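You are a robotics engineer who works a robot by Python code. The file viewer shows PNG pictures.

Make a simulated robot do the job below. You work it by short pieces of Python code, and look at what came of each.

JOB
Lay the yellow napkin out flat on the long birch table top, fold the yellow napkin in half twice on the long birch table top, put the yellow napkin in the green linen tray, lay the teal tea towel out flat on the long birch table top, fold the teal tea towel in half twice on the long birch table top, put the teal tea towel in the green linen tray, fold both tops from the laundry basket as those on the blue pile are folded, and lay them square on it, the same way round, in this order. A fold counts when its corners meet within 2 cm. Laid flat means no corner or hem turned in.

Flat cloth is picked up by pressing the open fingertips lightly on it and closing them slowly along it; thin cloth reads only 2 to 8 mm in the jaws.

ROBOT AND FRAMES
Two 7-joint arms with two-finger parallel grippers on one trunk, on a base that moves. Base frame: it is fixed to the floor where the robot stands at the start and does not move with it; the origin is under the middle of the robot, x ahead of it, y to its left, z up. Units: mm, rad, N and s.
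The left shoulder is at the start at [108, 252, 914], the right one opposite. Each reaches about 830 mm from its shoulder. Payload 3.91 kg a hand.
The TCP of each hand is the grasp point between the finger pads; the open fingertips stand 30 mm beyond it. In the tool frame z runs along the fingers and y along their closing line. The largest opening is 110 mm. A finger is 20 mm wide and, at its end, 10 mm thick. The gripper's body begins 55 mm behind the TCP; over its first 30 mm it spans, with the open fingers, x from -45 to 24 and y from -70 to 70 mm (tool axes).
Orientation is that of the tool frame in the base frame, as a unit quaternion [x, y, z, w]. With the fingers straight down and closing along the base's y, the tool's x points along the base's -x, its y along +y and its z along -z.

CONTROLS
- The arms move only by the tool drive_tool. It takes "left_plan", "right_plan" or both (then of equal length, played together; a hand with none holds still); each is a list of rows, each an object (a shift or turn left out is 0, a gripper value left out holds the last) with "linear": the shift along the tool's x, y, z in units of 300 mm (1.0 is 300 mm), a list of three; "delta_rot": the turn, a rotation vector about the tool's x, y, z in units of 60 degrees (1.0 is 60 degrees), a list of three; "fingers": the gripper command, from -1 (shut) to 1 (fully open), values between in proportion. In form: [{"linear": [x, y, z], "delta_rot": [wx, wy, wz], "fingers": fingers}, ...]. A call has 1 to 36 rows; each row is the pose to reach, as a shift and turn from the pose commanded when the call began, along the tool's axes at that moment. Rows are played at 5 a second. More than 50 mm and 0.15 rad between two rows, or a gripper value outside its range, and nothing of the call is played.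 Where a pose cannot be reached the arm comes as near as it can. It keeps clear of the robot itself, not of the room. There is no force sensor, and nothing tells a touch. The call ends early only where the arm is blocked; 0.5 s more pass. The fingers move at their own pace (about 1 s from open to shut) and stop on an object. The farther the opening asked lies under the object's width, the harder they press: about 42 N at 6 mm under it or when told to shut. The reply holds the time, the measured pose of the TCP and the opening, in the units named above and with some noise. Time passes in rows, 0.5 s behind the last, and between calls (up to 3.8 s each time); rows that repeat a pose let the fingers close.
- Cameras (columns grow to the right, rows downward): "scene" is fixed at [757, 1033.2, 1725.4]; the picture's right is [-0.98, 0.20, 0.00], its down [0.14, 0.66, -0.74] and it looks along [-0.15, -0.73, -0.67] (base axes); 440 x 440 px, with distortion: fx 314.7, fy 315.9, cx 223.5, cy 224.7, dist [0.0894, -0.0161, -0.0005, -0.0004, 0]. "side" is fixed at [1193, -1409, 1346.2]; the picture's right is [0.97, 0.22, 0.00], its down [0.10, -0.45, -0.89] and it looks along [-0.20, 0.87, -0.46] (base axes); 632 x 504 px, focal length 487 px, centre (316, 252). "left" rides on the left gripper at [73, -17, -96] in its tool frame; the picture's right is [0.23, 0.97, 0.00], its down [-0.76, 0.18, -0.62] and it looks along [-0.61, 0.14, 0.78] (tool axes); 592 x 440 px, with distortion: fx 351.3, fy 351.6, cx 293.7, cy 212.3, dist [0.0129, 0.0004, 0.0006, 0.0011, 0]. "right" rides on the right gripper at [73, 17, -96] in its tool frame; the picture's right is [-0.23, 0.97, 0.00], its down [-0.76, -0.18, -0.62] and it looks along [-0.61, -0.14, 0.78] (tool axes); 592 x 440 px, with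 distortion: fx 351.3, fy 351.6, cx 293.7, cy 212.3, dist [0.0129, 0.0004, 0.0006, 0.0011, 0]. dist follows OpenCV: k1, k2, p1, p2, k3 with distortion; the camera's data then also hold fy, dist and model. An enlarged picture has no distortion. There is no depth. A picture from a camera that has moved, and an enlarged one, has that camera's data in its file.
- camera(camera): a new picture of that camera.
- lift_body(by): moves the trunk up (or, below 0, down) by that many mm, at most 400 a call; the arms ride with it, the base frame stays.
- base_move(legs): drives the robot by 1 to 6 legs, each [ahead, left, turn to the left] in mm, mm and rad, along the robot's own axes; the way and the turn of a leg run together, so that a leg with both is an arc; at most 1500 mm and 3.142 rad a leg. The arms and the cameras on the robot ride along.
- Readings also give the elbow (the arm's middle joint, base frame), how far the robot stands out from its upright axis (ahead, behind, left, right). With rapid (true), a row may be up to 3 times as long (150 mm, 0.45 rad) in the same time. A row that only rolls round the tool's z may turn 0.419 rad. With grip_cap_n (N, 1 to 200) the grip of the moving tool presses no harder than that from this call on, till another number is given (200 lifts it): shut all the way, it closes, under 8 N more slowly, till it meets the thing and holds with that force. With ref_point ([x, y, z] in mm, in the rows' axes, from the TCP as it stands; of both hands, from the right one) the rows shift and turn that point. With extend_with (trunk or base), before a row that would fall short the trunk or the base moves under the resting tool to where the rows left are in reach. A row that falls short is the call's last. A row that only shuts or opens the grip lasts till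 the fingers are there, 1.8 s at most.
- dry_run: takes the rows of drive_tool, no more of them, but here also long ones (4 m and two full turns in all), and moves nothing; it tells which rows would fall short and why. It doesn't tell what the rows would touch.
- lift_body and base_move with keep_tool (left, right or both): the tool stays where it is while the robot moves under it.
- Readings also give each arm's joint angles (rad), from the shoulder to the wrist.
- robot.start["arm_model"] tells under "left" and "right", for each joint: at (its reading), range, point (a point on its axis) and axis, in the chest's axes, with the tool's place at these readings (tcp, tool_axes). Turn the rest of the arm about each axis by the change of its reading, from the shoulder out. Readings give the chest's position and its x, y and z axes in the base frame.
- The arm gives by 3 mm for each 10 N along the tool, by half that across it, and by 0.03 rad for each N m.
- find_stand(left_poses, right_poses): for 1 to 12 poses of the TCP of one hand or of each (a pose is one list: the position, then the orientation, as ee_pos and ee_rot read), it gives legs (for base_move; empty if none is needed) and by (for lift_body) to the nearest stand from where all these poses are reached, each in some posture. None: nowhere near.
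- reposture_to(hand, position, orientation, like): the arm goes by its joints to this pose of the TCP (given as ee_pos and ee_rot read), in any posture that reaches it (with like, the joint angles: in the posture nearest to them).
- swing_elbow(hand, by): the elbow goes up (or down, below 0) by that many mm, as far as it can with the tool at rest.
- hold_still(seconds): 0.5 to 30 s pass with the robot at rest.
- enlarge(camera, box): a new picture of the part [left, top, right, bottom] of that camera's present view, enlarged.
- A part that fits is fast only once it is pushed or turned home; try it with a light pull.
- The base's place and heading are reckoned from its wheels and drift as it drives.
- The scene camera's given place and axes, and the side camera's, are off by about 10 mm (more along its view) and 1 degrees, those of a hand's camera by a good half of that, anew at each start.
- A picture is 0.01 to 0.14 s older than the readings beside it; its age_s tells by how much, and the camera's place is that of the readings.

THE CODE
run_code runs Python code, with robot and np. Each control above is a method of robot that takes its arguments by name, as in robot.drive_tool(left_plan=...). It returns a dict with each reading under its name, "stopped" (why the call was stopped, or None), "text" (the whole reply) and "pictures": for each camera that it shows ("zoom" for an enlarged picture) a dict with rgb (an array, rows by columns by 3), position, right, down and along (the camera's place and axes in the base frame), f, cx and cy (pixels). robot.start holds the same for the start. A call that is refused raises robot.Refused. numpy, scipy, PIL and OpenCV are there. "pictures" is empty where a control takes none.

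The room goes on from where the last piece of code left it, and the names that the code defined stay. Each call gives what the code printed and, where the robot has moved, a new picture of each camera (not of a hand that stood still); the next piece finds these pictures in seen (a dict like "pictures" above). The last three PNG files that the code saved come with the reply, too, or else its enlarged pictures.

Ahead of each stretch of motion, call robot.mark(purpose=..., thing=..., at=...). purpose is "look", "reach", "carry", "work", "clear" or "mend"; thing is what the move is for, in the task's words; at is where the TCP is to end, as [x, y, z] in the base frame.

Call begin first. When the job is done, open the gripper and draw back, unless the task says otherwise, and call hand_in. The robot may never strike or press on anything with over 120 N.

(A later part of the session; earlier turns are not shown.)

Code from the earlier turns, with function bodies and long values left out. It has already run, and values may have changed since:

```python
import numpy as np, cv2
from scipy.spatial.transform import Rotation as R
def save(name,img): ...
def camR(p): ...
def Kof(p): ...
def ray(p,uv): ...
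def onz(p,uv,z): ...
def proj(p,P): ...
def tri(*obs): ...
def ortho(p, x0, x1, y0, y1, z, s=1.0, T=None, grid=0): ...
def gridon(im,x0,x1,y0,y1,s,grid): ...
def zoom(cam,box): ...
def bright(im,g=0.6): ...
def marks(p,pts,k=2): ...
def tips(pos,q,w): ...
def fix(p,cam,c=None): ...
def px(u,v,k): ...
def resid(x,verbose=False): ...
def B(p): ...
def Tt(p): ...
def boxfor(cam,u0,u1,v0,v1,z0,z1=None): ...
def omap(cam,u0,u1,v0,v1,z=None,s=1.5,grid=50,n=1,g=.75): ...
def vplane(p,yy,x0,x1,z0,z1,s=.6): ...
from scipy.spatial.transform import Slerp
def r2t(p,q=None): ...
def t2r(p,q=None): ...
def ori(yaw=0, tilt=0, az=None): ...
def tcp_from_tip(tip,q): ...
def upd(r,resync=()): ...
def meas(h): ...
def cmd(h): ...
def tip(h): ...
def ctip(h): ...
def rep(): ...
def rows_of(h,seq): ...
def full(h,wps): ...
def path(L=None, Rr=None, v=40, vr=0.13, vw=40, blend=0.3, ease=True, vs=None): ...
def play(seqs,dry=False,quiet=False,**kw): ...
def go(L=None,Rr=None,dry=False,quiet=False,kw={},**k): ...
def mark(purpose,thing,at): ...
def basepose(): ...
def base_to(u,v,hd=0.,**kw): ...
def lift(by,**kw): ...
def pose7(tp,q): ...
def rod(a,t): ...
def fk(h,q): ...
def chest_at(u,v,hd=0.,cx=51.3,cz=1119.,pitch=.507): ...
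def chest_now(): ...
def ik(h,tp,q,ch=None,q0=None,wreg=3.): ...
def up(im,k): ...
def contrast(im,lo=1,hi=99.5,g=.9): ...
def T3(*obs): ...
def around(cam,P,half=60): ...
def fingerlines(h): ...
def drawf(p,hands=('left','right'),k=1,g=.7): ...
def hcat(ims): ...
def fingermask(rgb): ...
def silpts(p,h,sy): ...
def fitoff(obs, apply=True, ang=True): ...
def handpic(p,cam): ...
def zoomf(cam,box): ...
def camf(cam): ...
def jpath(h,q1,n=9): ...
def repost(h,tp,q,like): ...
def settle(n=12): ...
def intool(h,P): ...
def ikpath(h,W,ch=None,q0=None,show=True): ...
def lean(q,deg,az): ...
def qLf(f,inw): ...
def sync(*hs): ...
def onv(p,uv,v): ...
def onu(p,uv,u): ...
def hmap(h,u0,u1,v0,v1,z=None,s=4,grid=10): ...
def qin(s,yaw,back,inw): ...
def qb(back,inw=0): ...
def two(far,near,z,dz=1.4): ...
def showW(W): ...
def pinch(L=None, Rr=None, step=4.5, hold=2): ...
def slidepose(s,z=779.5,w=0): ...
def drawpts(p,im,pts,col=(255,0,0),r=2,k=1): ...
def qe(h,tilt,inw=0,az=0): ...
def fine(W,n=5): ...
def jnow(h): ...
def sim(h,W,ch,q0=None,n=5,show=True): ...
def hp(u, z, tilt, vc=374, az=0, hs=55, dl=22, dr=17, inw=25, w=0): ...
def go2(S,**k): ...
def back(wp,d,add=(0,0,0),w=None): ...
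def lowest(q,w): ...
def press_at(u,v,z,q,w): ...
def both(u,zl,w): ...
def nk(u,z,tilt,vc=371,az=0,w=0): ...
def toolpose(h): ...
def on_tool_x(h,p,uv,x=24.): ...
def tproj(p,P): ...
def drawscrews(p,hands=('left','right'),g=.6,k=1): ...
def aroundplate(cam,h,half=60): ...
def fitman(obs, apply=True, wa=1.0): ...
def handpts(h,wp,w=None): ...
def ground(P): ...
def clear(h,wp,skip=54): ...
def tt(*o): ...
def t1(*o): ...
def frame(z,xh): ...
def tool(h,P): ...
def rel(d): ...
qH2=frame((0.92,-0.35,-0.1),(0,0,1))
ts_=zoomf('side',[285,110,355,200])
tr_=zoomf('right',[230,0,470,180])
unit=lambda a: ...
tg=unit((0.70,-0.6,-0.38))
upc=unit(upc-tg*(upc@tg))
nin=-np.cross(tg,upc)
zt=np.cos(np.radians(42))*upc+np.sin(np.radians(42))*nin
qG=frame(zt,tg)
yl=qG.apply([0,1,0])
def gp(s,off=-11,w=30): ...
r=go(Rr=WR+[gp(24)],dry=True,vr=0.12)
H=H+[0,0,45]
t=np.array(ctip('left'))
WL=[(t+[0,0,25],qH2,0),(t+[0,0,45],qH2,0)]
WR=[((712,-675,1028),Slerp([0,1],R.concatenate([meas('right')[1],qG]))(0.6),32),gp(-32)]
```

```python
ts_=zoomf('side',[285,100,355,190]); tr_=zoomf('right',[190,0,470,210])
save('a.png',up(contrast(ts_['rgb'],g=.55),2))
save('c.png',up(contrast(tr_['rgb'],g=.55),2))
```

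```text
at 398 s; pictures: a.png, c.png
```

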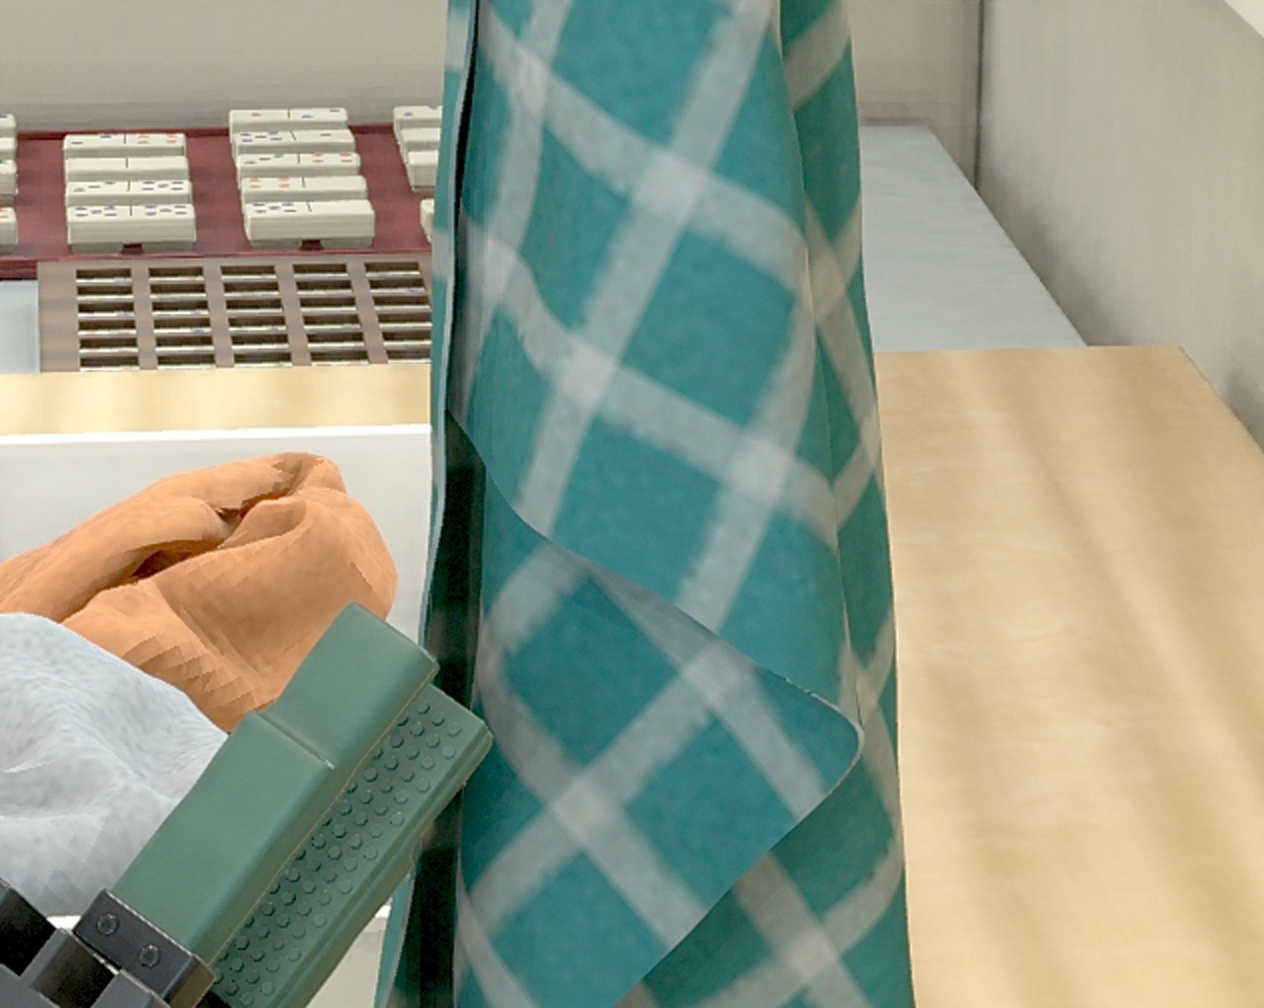

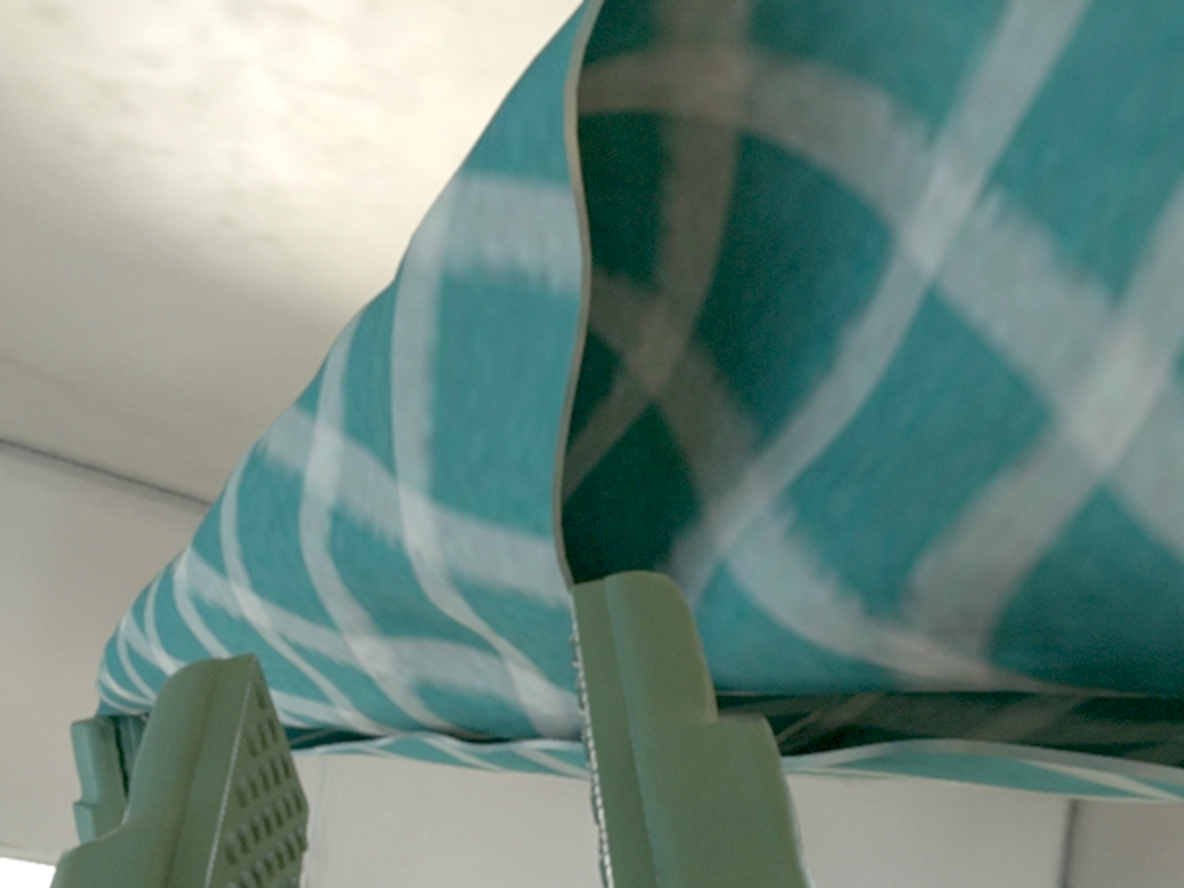

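```python
for nm,a,b in (('s3a',(514,508),(572,605)),('s3b',(549,538),(557,535)),('s4a',(674,607),(586,288)),('s4b',(716,634),(578,185)),('s2b',(480,452),(585,705)),('cross3',(580,378),(420,535)),('cross4',(762,465),(425,220)),('inner1',(582,810),(935,225)),('inner2',(487,650),(735,535)),('inner3',(712,675),(712,85))):
    P,e=tt((ts_,*a),(tr_,*b)); print(nm,P,e,tool('right',P))
```

```text
s3a [ 770.5 -643.4 1059.3] [0.5 0.5] [-9.9 15.3 37.5]
s3b [ 776.8 -649.7 1054.8] [0.6 0.6] [ 0.1 15.3 36.5]
s4a [ 800.3 -658.1 1042.9] [1.2 1.2] [26.1 23.5 40.6]
s4b [ 808.2 -663.4 1038.9] [1.3 1.3] [36.4 24.4 41.2]
s2b [ 762.8 -633.3 1068.3] [2.3 2.3] [-24.8  15.   42. ]
cross3 [ 782.4 -651.2 1086.9] [1.2 1.2] [-7.3 -3.2 62.4]
cross4 [ 816.5 -664.3 1072.6] [1.5 1.5] [30.   6.3 70.2]
inner1 [ 787.  -654.1  997.9] [4. 4.] [31.5 49.1  1.4]
inner2 [ 769.2 -644.3 1029.5] [4. 4.] [ 1.1 31.9 15.3]
inner3 [ 811.6 -657.4 1026.7] [2.6 2.6] [39.8 37.2 36.6]
at 398 s; pictures: none, as the robot has not moved
```

```python
t0=np.array(ctip('right'))
def rel(d): return t0+qG.apply(d)
mark('reach','teal tea towel',rel([3,6,58]))
go(Rr=[(rel([3,2,20]),qG,30),(rel([3,6,34]),qG,30),(rel([2,5,58]),qG,30)],v=7,blend=0.2,quiet=True); rep()
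ts_=zoomf('side',[285,100,355,190]); tr_=zoomf('right',[190,40,470,250])
save('a.png',hcat([contrast(ts_['rgb'],g=.55),contrast(tr_['rgb'],g=.55)]))
```

```text
l tip [ 788.1 -591.5 1429.9] err [-1.9  3.6 -0.1] 0.005 w 1.3 j [ 2.66  0.51 -1.51  2.03  0.91 -1.22 -1.68] el [ 564. -210. 1409.]
r tip [ 787.6 -650.3 1075.2] err [-2.1  1.6  0.9] 0.003 w 29.8 j [ 1.07  0.56 -1.45  1.84 -1.74 -1.2   1.21] el [ 544. -999.  980.]
at 401 s; pictures: scene, right, side, a.png
```

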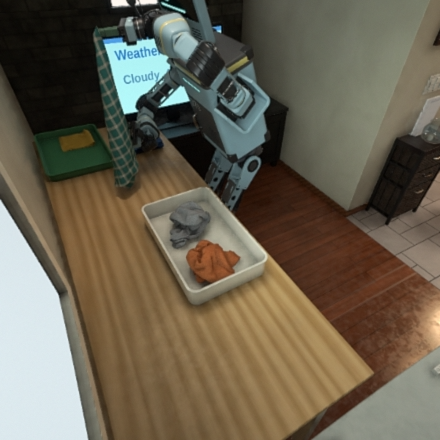

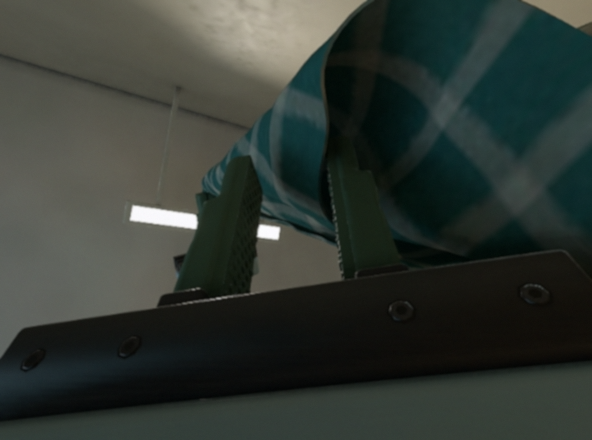

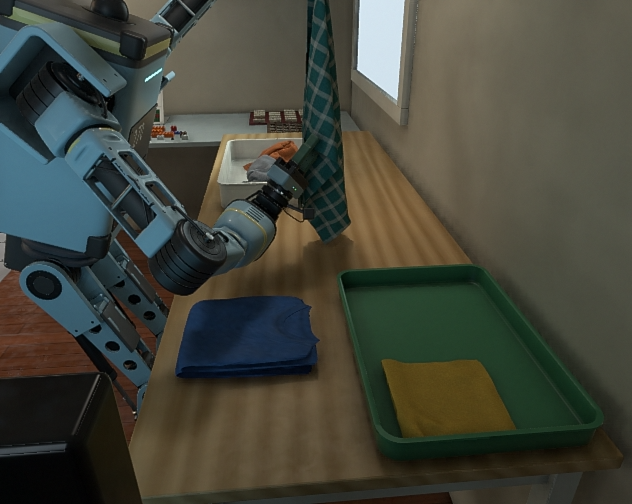

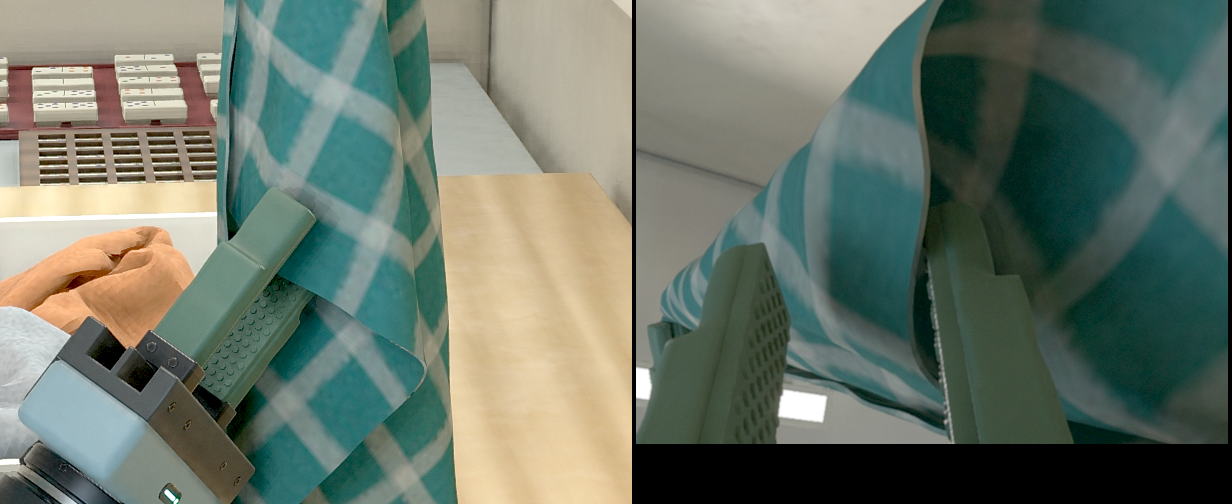

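```python
go(Rr=[(rel([2,4,62]),qG,8),(rel([2,4,62]),qG,0)],vw=8,blend=0,ease=False,quiet=True); rep()
ts_=zoomf('side',[285,100,355,190]); tr_=zoomf('right',[190,40,470,250])
save('a.png',hcat([contrast(ts_['rgb'],g=.55),contrast(tr_['rgb'],g=.55)]))
```

```text
l tip [ 788.  -591.5 1430. ] err [-2.   3.6 -0. ] 0.005 w 1.3 j [ 2.66  0.51 -1.51  2.03  0.91 -1.22 -1.68] el [ 564. -210. 1409.]
r tip [ 789.6 -650.5 1078.6] err [-2.3  0.9  0.9] 0.003 w 2.2 j [ 1.08  0.56 -1.44  1.84 -1.73 -1.19  1.2 ] el [  546. -1002.   978.]
at 403 s; pictures: scene, right, side, a.png
```

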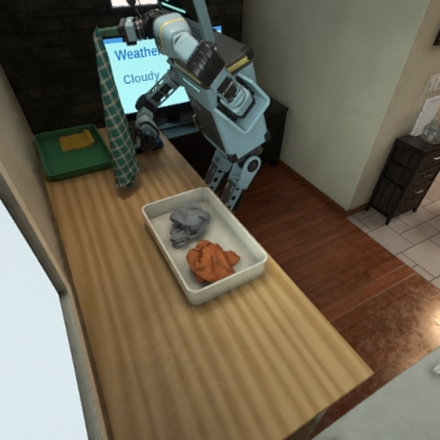

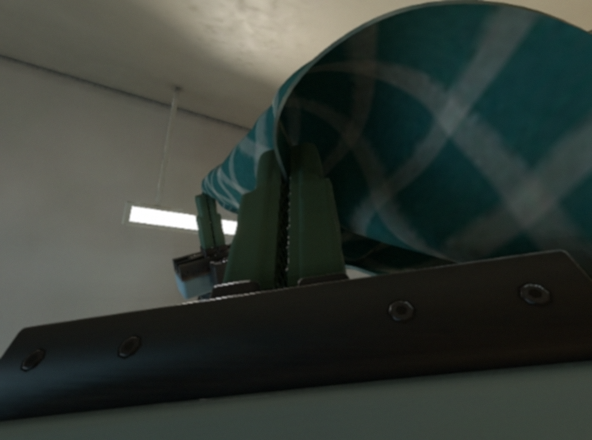

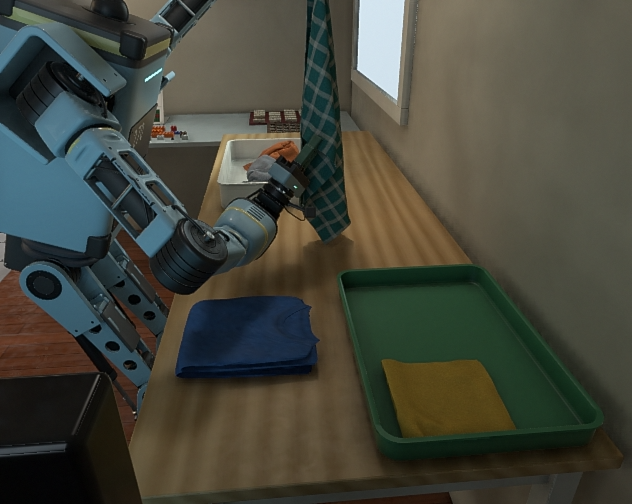

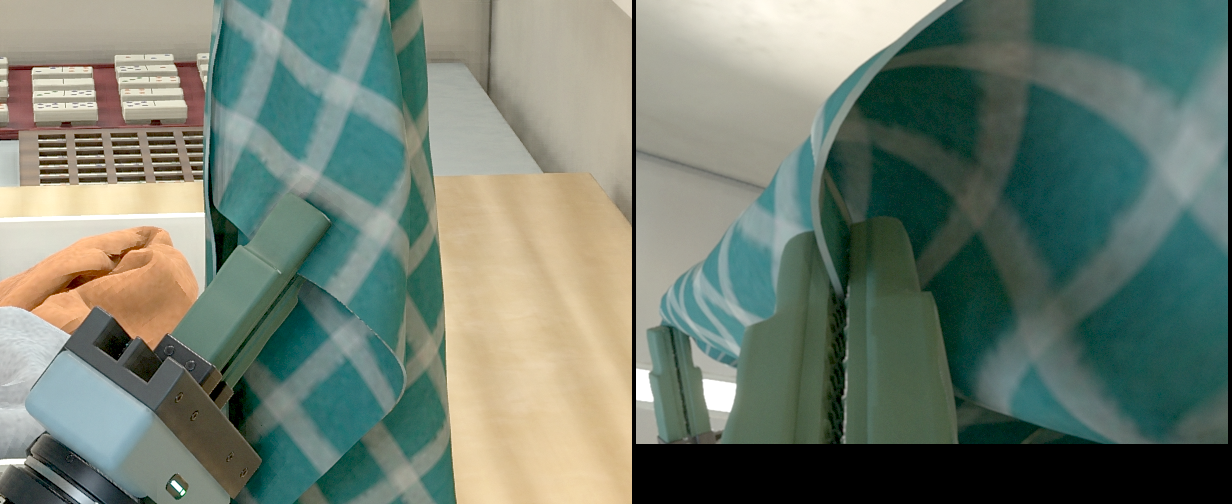

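```python
L0=np.array(ctip('left')); R0=np.array(ctip('right')); d0=R0-L0; print(np.linalg.norm(d0))
qLF=qe('left',50,25); qRF=frame((0.12,1,0.0),(0.57,0,-0.82))
L1=np.array([800,-412,1400.]); d1=unit((0,-340,-120))*353
def sl(a,b,s): return Slerp([0,1],R.concatenate([a,b]))(s)
WL=[];WR=[]
for s in np.linspace(0.125,1,8):
    Lp_=L0+(L1-L0)*s; d=unit(unit(d0)*(1-s)+unit(d1)*s+np.array([-0.22*np.sin(np.pi*s),0,0]))*(353-10*np.sin(np.pi*min(1,s)))
    WL.append((Lp_,sl(qH2,qLF,s),0)); WR.append((Lp_+d,sl(qG,qRF,s),0))
r=go(L=WL,Rr=WR,dry=True,v=16,vr=0.08); print(r['text'][:400])
sim('right',[(tip('right'),meas('right')[1])]+[w[:2] for w in WR],chest_now(),n=2);
if 'every row' in r['text']:
    mark('work','teal tea towel',WL[-1][0])
    go(L=WL,Rr=WR,v=16,vr=0.08,quiet=True); rep()
```

```text
356.8324812835252
dry 25 rows: every row is in reach
every row is in reach
r [ 790. -651. 1079.] [ 1.08  0.56 -1.44  1.85 -1.73 -1.19  1.2 ] 0.0 [  545. -1001.   980.]
r [ 762. -667. 1091.] [ 1.07  0.73 -1.44  2.07 -1.65 -1.04  1.23] 0.0 [  523. -1050.  1003.]
r [ 735. -684. 1109.] [ 1.09  0.92 -1.42  2.26 -1.57 -0.88  1.29] 0.0 [  499. -1095.  1036.]
r [ 717. -701. 1133.] [ 1.13  1.1  -1.36  2.4  -1.48 -0.7   1.42] 0.0 [  474. -1132.  1078.]
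r [ 711. -717. 1160.] [ 1.22  1.25 -1.28  2.45 -1.49 -0.49  1.7 ] 0.0 [  449. -1156.  1121.]
r [ 719. -731. 1188.] [ 1.33  1.34 -1.19  2.4  -1.87 -0.28  2.38] 0.0 [  434. -1167.  1152.]
r [ 739. -742. 1219.] [ 2.62  1.25 -2.42  2.26 -2.11 -0.5   2.95] 0.8 [  451. -1159.  1262.]
r [ 768. -747. 1251.] [ 2.73  1.09 -2.52  2.16 -1.96 -0.6   2.95] 39.6 [  477. -1136.  1305.]
r [ 800. -745. 1283.] [ 2.75  0.96 -2.52  2.07 -1.83 -0.65  2.95] 81.2 [  497. -1112.  1335.]
l tip [ 798.5 -410.4 1399. ] err [-1.4  1.6 -0.9] 0.005 w 1.3 j [ 2.48  0.88 -1.22  1.78  1.69 -1.39 -0.72] el [ 535. -106. 1335.]
r tip [ 799.4 -744.8 1283.3] err [-0.6  0.1  0.8] 0.006 w 1.7 j [ 1.38  0.84 -0.51  1.77 -0.82  1.    1.79] el [  558. -1088.  1100.]
at 409 s; pictures: scene, right, left, side
```

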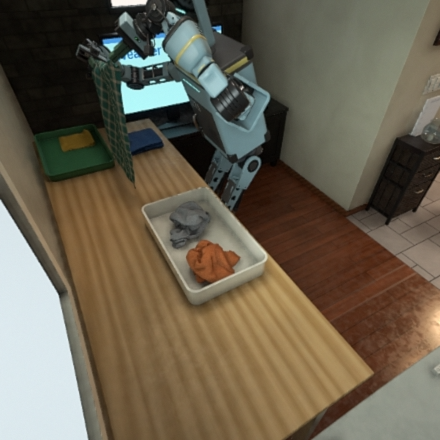

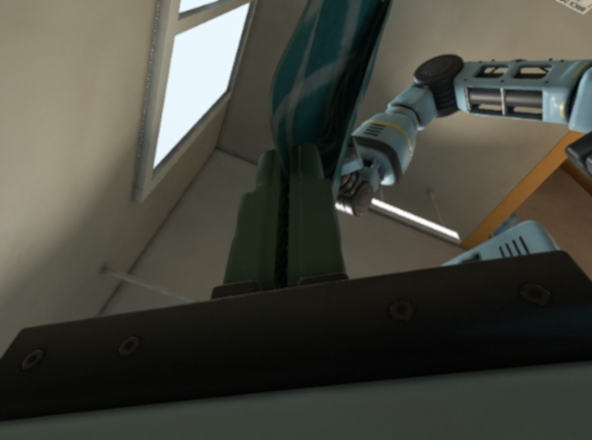

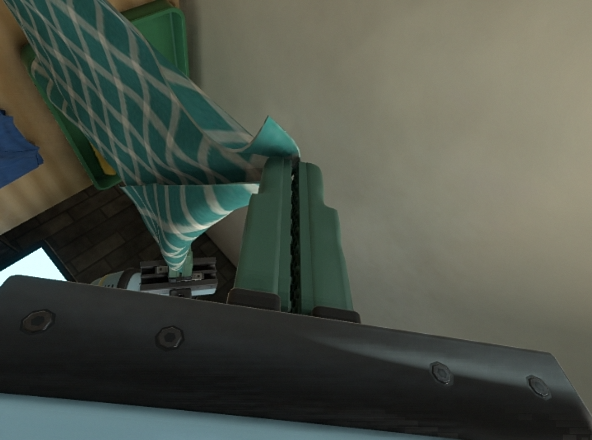

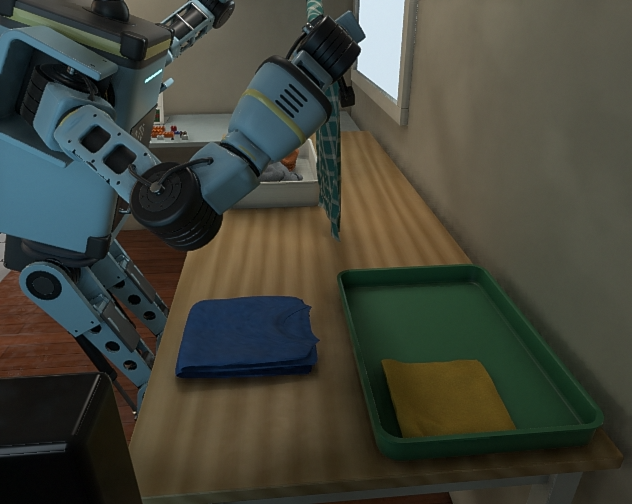

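```python
save('a.png',up(contrast(zoomf('scene',[65,25,165,200])['rgb'],g=.6),2))
save('b.png',up(contrast(zoomf('left',[0,0,340,300])['rgb'],g=.6),2))
save('c.png',hcat([contrast(zoomf('side',[280,0,370,250])['rgb'],g=.6),contrast(camf('right')['rgb'],g=.5)]))
```

```text
at 411 s; pictures: a.png, b.png, c.png
```

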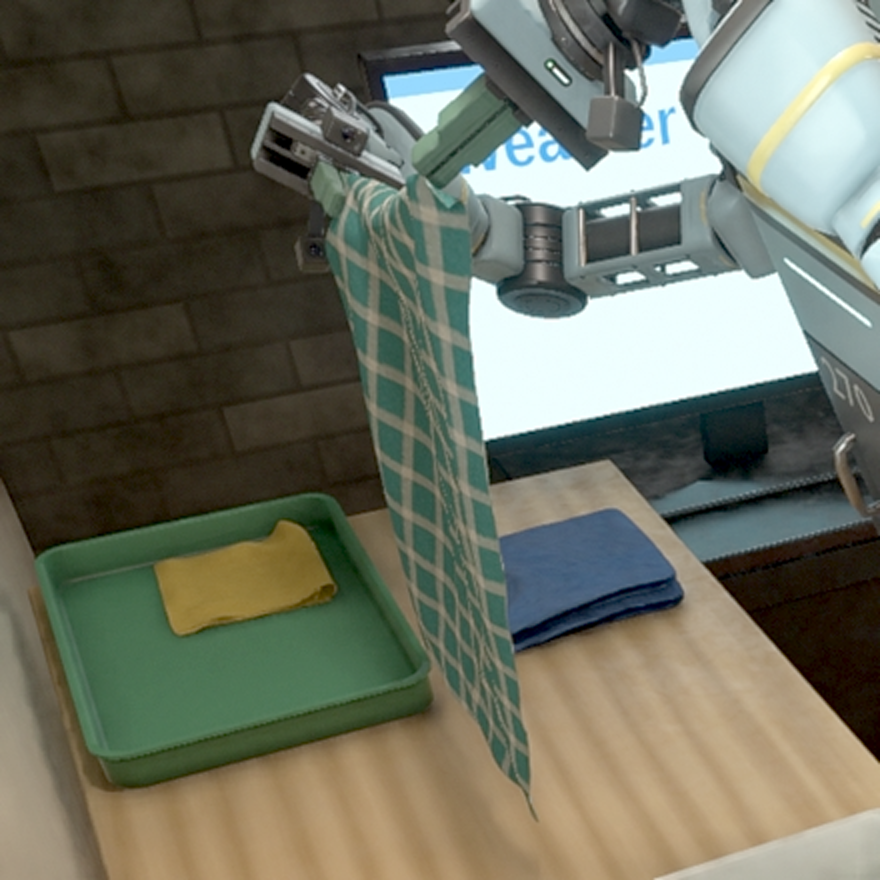

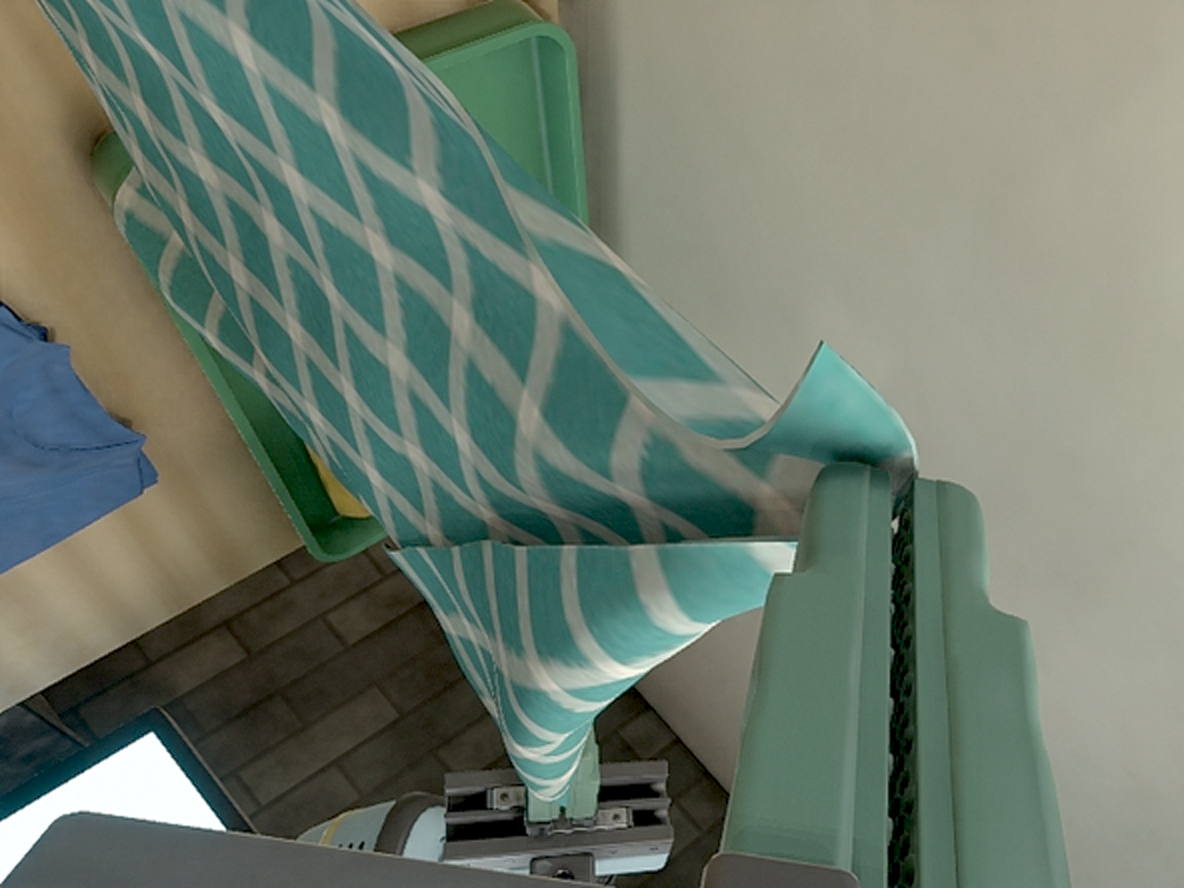

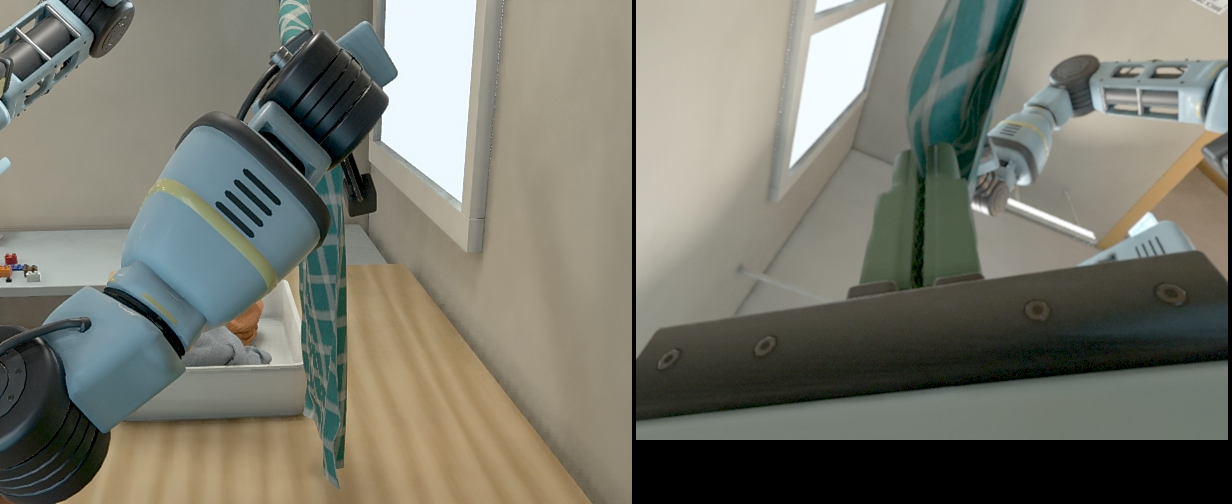

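```python
qL1=qe('left',18,8,-25)
def pair(uL,zL,uR,zR,qL,qR,vL=-412,D=353):
    dv=np.sqrt(D**2-(uL-uR)**2-(zL-zR)**2); return ((uL,vL,zL),qL,0),((uR,vL-dv,zR),qR,0)
qR1=frame((0.25,1,0.0),(0.5,0,-0.87)); qR2_=frame((0.45,1,-0.25),(0.6,0,-0.8)); qR3_=frame((0.55,1,-0.35),(0.7,-0.3,-0.6))
S0=[pair(880,1362,880,1243,qL1,qR1)]
S1=[pair(770,1262,770,1143,qe('left',15,15,-15),qR1),pair(600,1115,600,996,qe('left',10,35,0),qR2_),pair(470,1000,480,885,qe('left',10,62,0),qR3_),pair(385,925,432,825,qe('left',10,80,0),qR3_)]
r=go2(S0+S1,dry=True,v=22,vr=0.1); print(r['text'][:600])
for s in S1: print(np.round(s[1][0]),clear('left',s[0]),clear('right',s[1]))
mark('carry','teal tea towel',S1[-1][0][0])
go2(S0,v=18,vr=0.1,quiet=True); rep()
```

```text
dry 39 rows: left hand would fall short: row 23, 24, 25, 26, 27, 28, 29, 30, 31, 32, 33, 34, 35, 36 (row 23: joint 4 at its end (1 is at the shoulder); short by 12.0 mm and 0.017 rad; another posture of the arm reaches the last pose; with extend_with the robot looks for a place from which the rows are in reach)
right hand would fall short: row 22, 23, 24, 25, 26, 27, 28, 29, 30, 31 (row 22: joint 4 at its end (1 is at the shoulder); short by 8.0 mm and 0.017 rad; another posture of the arm reaches the last pose; with extend_with the robot looks for a place from which the rows are in reach)
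left hand would fall short: row 23, 24, 25, 26, 27, 28, 29, 30, 31, 32, 33, 34, 35, 36 (row 23: joint 4 at its end (1 is at the shoulder); short by 12.0 mm and 0.017 rad; another posture of the arm reaches the last pose; with extend_with the robot looks for a place from which the rows are in reach)
right hand would fall short: row 22, 23, 24, 25, 26, 27, 28, 29, 30, 31 (row 22: joint 4 at its end (1 is at the shoulder); short by 8.0 mm and 0.017 rad; another posture of the arm reaches the last pose; with extend_with the robot looks for a place from which the rows are in reach)
[ 770. -744. 1143.] (476.6, 469.7, array([ 739., -305., 1336.])) (349.1, 225.6, array([ 747., -904., 1038.]))
[ 600. -744.  996.] (327.3, 298.6, array([ 554., -305., 1165.])) (202.0, 108.4, array([ 575., -874.,  920.]))
[ 480. -746.  885.] (210.1, 161.5, array([ 518., -326., 1028.])) (91.3, 51.5, array([ 469., -887.,  832.]))
[ 432. -747.  825.] (913.6, 840.1, array([ 362., -288.,  840.])) (811.6, 771.8, array([ 421., -889.,  772.]))
l tip [ 880.  -409.1 1360.3] err [-0.   2.9 -1.7] 0.002 w 1.3 j [ 2.48  0.36 -1.35  0.8   1.81 -1.9  -1.43] el [ 609. -255. 1379.]
r tip [ 880.6 -745.4 1244.2] err [ 0.5 -1.1  1.2] 0.002 w 1.7 j [ 1.4   0.75 -0.6   1.56 -0.9   0.96  1.76] el [  577. -1063.  1093.]
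at 414 s; pictures: scene, right, left, side
```

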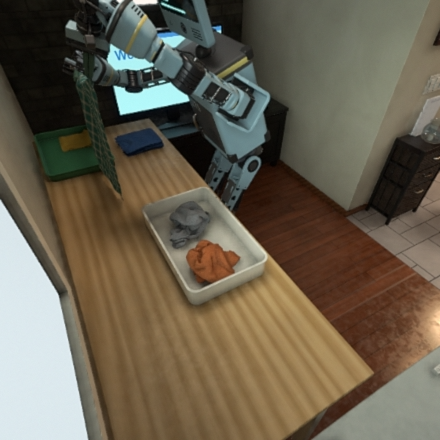

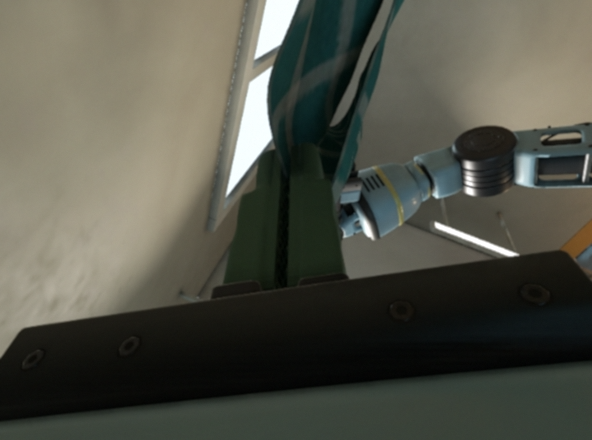

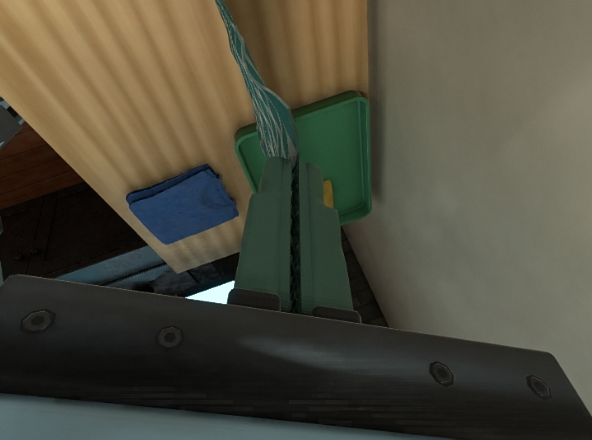

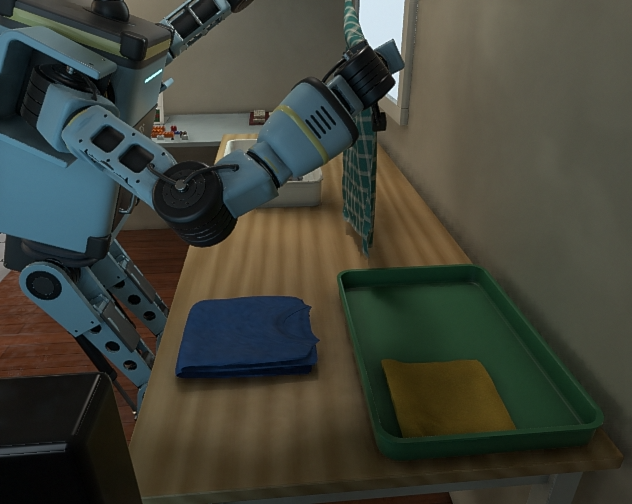

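```python
save('a.png',up(contrast(zoomf('scene',[50,25,160,210])['rgb'],g=.6),2))
save('c.png',hcat([contrast(zoomf('side',[300,0,420,260])['rgb'],g=.6),contrast(camf('left')['rgb'],g=.5)]))
```

```text
at 416 s; pictures: a.png, c.png
```

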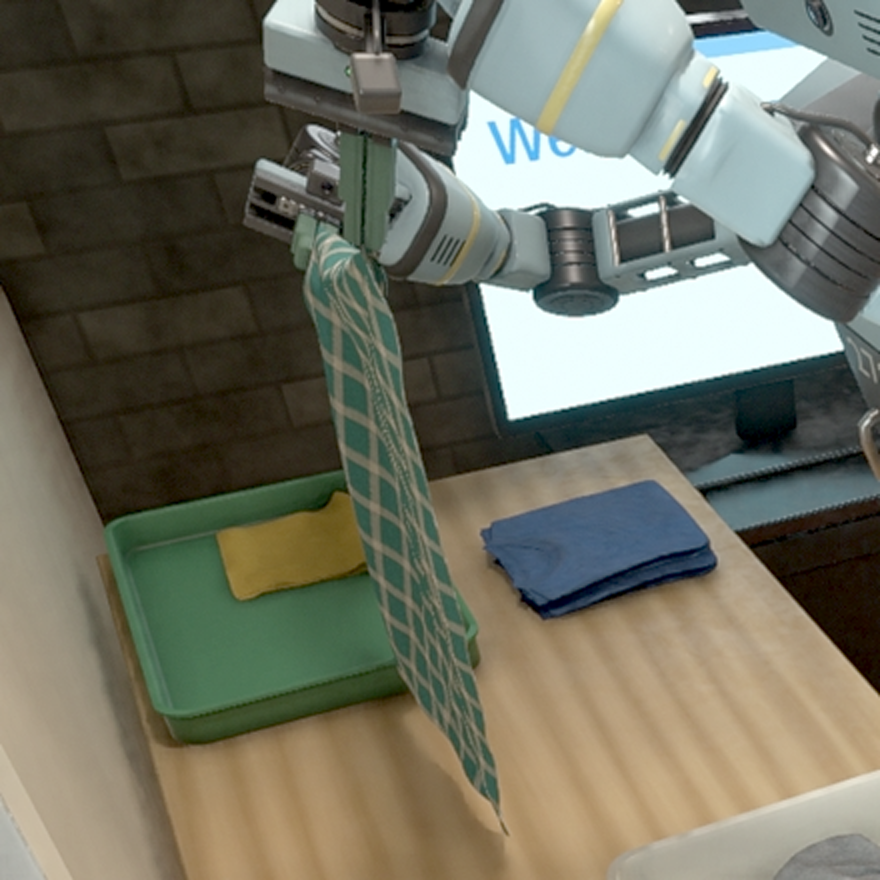

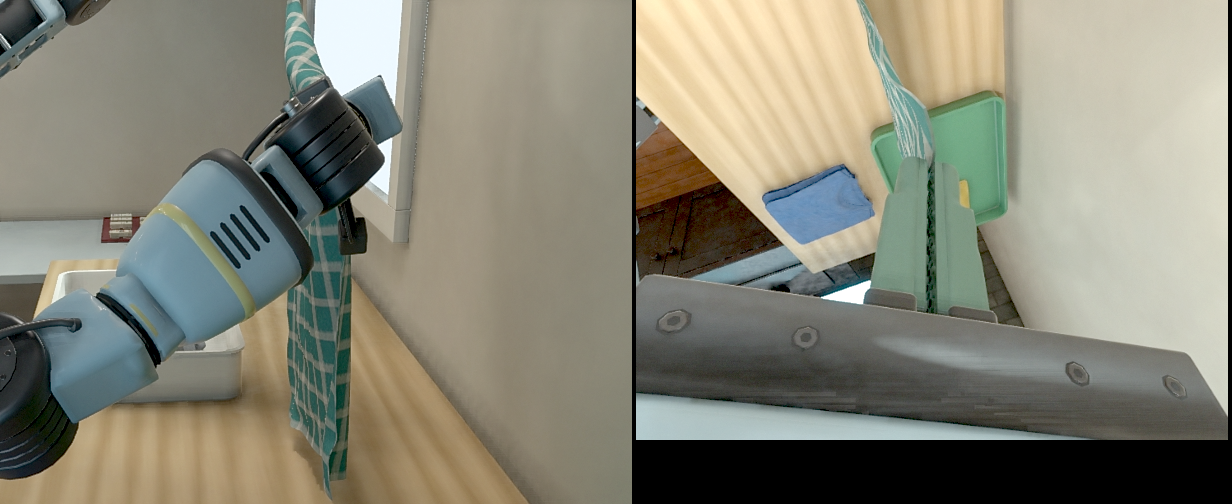

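```python
import inspect
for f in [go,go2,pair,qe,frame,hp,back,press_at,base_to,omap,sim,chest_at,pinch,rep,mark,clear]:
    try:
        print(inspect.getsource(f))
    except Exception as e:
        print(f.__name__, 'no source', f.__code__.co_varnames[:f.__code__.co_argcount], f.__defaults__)
rep()
print(basepose())
```

```text
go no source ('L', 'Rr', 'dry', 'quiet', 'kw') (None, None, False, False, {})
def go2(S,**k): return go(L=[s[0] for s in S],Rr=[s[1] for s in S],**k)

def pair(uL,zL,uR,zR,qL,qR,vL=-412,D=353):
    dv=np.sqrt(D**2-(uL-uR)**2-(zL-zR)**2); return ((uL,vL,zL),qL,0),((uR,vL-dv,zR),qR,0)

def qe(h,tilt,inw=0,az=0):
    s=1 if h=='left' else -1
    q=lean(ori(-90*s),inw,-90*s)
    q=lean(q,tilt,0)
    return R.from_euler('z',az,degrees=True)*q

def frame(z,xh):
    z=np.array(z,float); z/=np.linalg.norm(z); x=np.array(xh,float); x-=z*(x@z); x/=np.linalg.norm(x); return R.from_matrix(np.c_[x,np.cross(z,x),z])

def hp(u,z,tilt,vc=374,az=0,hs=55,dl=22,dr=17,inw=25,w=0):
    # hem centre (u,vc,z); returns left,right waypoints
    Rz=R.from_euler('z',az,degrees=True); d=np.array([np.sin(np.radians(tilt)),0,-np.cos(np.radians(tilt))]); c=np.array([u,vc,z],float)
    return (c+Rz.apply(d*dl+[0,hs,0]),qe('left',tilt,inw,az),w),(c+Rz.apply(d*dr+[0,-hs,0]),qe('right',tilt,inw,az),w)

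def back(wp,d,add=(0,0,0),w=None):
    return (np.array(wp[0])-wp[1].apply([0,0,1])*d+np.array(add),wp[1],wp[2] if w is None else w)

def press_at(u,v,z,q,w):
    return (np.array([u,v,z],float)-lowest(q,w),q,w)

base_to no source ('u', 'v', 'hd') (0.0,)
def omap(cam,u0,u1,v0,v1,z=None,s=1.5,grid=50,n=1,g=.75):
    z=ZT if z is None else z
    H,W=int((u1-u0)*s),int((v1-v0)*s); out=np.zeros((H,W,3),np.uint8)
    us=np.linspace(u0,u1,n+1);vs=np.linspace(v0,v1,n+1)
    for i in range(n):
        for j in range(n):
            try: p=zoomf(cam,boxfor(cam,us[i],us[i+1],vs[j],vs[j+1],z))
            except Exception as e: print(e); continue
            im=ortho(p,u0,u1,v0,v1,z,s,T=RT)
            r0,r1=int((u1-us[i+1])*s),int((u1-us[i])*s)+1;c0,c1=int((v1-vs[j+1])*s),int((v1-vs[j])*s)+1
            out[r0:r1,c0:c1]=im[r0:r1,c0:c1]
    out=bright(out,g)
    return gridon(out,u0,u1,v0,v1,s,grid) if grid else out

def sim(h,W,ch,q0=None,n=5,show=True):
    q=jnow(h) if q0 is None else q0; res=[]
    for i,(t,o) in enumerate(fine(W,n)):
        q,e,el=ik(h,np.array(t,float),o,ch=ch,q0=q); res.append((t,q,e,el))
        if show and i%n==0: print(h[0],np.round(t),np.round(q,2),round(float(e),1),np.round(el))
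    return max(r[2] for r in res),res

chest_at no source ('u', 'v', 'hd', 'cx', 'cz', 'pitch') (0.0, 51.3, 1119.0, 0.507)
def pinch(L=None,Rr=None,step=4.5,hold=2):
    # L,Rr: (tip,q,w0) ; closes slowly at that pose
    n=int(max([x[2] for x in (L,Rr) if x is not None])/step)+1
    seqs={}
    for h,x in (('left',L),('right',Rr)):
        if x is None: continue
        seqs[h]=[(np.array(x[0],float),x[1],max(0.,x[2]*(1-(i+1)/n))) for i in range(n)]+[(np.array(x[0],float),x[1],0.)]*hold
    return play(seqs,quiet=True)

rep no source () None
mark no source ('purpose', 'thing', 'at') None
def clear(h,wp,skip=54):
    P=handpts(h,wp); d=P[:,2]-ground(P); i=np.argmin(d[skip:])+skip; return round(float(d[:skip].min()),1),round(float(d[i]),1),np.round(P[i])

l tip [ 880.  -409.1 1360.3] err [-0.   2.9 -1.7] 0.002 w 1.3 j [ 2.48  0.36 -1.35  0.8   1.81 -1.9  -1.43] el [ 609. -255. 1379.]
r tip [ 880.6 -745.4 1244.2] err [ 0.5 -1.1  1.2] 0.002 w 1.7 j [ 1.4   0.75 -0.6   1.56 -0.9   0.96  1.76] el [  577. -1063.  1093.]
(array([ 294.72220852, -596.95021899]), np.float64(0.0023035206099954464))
at 416 s; pictures: none, as the robot has not moved
```

```python
a=camf('scene'); b=camf('side')
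save(hcat([up(a['rgb'],2),up(b['rgb'],2)]),'a.png') if False else None
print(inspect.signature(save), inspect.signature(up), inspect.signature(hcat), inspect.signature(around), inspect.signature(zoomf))
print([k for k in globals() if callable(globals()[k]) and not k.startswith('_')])
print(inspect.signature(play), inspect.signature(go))
```

```text
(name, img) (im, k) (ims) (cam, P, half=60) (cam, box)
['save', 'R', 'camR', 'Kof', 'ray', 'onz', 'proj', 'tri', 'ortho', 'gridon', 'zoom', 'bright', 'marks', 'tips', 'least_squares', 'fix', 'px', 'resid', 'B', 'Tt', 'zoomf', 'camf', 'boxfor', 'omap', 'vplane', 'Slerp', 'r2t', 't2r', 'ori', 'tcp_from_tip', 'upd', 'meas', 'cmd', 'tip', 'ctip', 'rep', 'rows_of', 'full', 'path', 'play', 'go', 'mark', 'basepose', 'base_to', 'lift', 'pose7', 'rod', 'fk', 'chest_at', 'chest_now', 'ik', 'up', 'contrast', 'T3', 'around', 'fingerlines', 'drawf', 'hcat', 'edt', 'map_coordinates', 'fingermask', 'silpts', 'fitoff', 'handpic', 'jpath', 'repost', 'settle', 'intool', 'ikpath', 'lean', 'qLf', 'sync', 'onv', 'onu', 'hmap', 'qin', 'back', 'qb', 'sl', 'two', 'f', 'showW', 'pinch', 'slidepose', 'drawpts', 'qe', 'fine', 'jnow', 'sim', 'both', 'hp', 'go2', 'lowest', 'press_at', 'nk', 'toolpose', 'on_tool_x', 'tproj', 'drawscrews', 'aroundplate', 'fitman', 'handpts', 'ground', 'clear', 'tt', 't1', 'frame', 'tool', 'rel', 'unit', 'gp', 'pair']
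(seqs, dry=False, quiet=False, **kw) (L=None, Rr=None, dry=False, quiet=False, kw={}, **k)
at 416 s; pictures: none, as the robot has not moved
```

```python
save('a.png',up(bright(a['rgb'],.75),2)); save('b.png',up(bright(b['rgb'],.75),2))
```

```text
at 416 s; pictures: a.png, b.png
```

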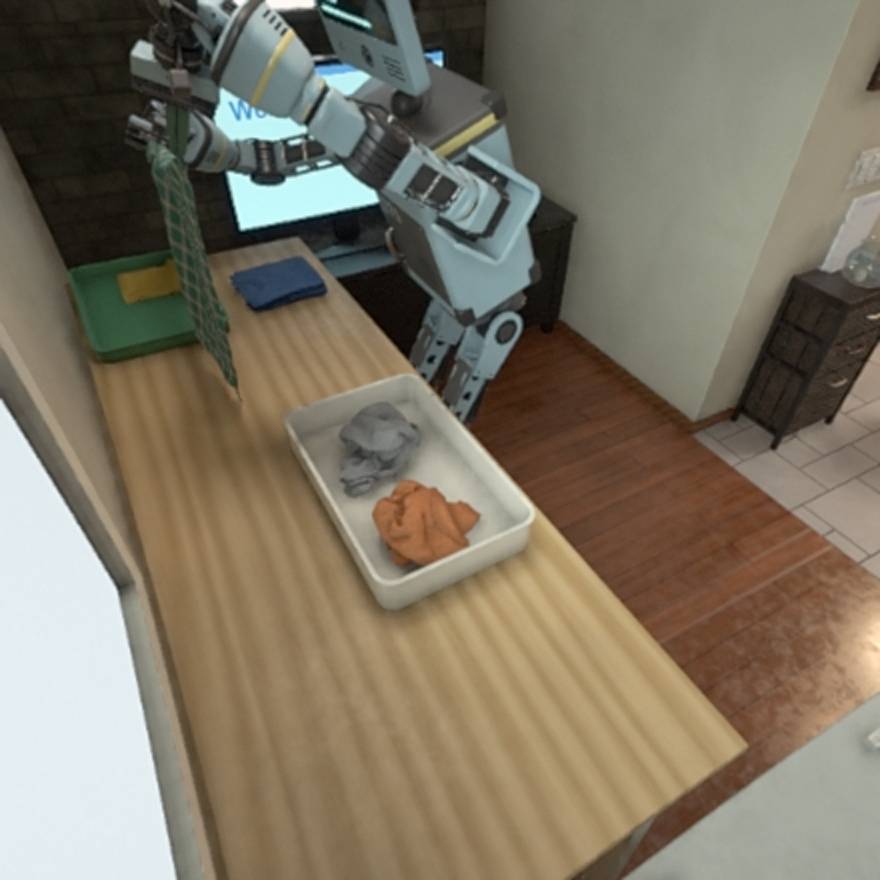

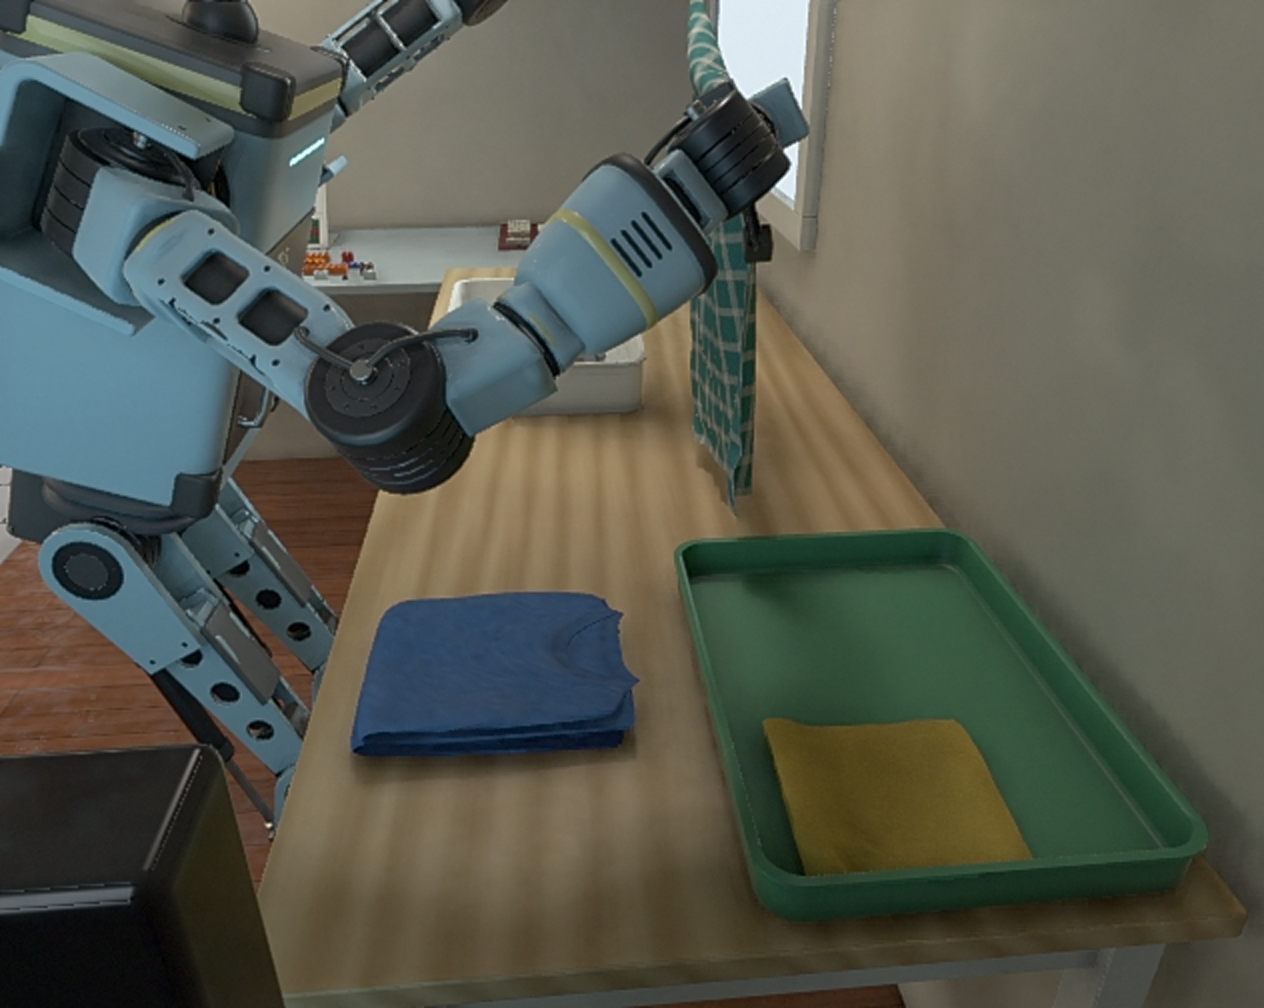

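```python
for s in S1:
    for h,wp in zip(('left','right'),s):
        print(h,np.round(wp[0]),'z',np.round(wp[1].apply([0,0,1]),2),'x',np.round(wp[1].apply([1,0,0]),2),clear(h,wp))
```

```text
left [ 770 -412 1262] z [ 0.17 -0.31 -0.93] x [ 0.31  0.92 -0.25] (476.6, 469.7, array([ 739., -305., 1336.]))
right [ 770. -744. 1143.] z [ 0.24  0.97 -0.  ] x [ 0.47 -0.12 -0.87] (349.1, 225.6, array([ 747., -904., 1038.]))
left [ 600 -412 1115] z [ 0.14 -0.57 -0.81] x [ 0.1   0.82 -0.56] (327.3, 298.6, array([ 554., -305., 1165.]))
right [ 600. -744.  996.] z [ 0.4   0.89 -0.22] x [ 0.48 -0.41 -0.78] (202.0, 108.4, array([ 575., -874.,  920.]))
left [ 470 -412 1000] z [ 0.08 -0.88 -0.46] x [ 0.15  0.47 -0.87] (210.1, 161.5, array([ 518., -326., 1028.]))
right [ 480. -746.  885.] z [ 0.46  0.84 -0.29] x [ 0.63 -0.54 -0.56] (91.3, 51.5, array([ 469., -887.,  832.]))
left [ 385 -412  925] z [ 0.03 -0.98 -0.17] x [ 0.17  0.17 -0.97] (913.6, 840.1, array([ 362., -288.,  840.]))
right [ 432. -747.  825.] z [ 0.46  0.84 -0.29] x [ 0.63 -0.54 -0.56] (811.6, 771.8, array([ 421., -889.,  772.]))
at 416 s; pictures: none, as the robot has not moved
```

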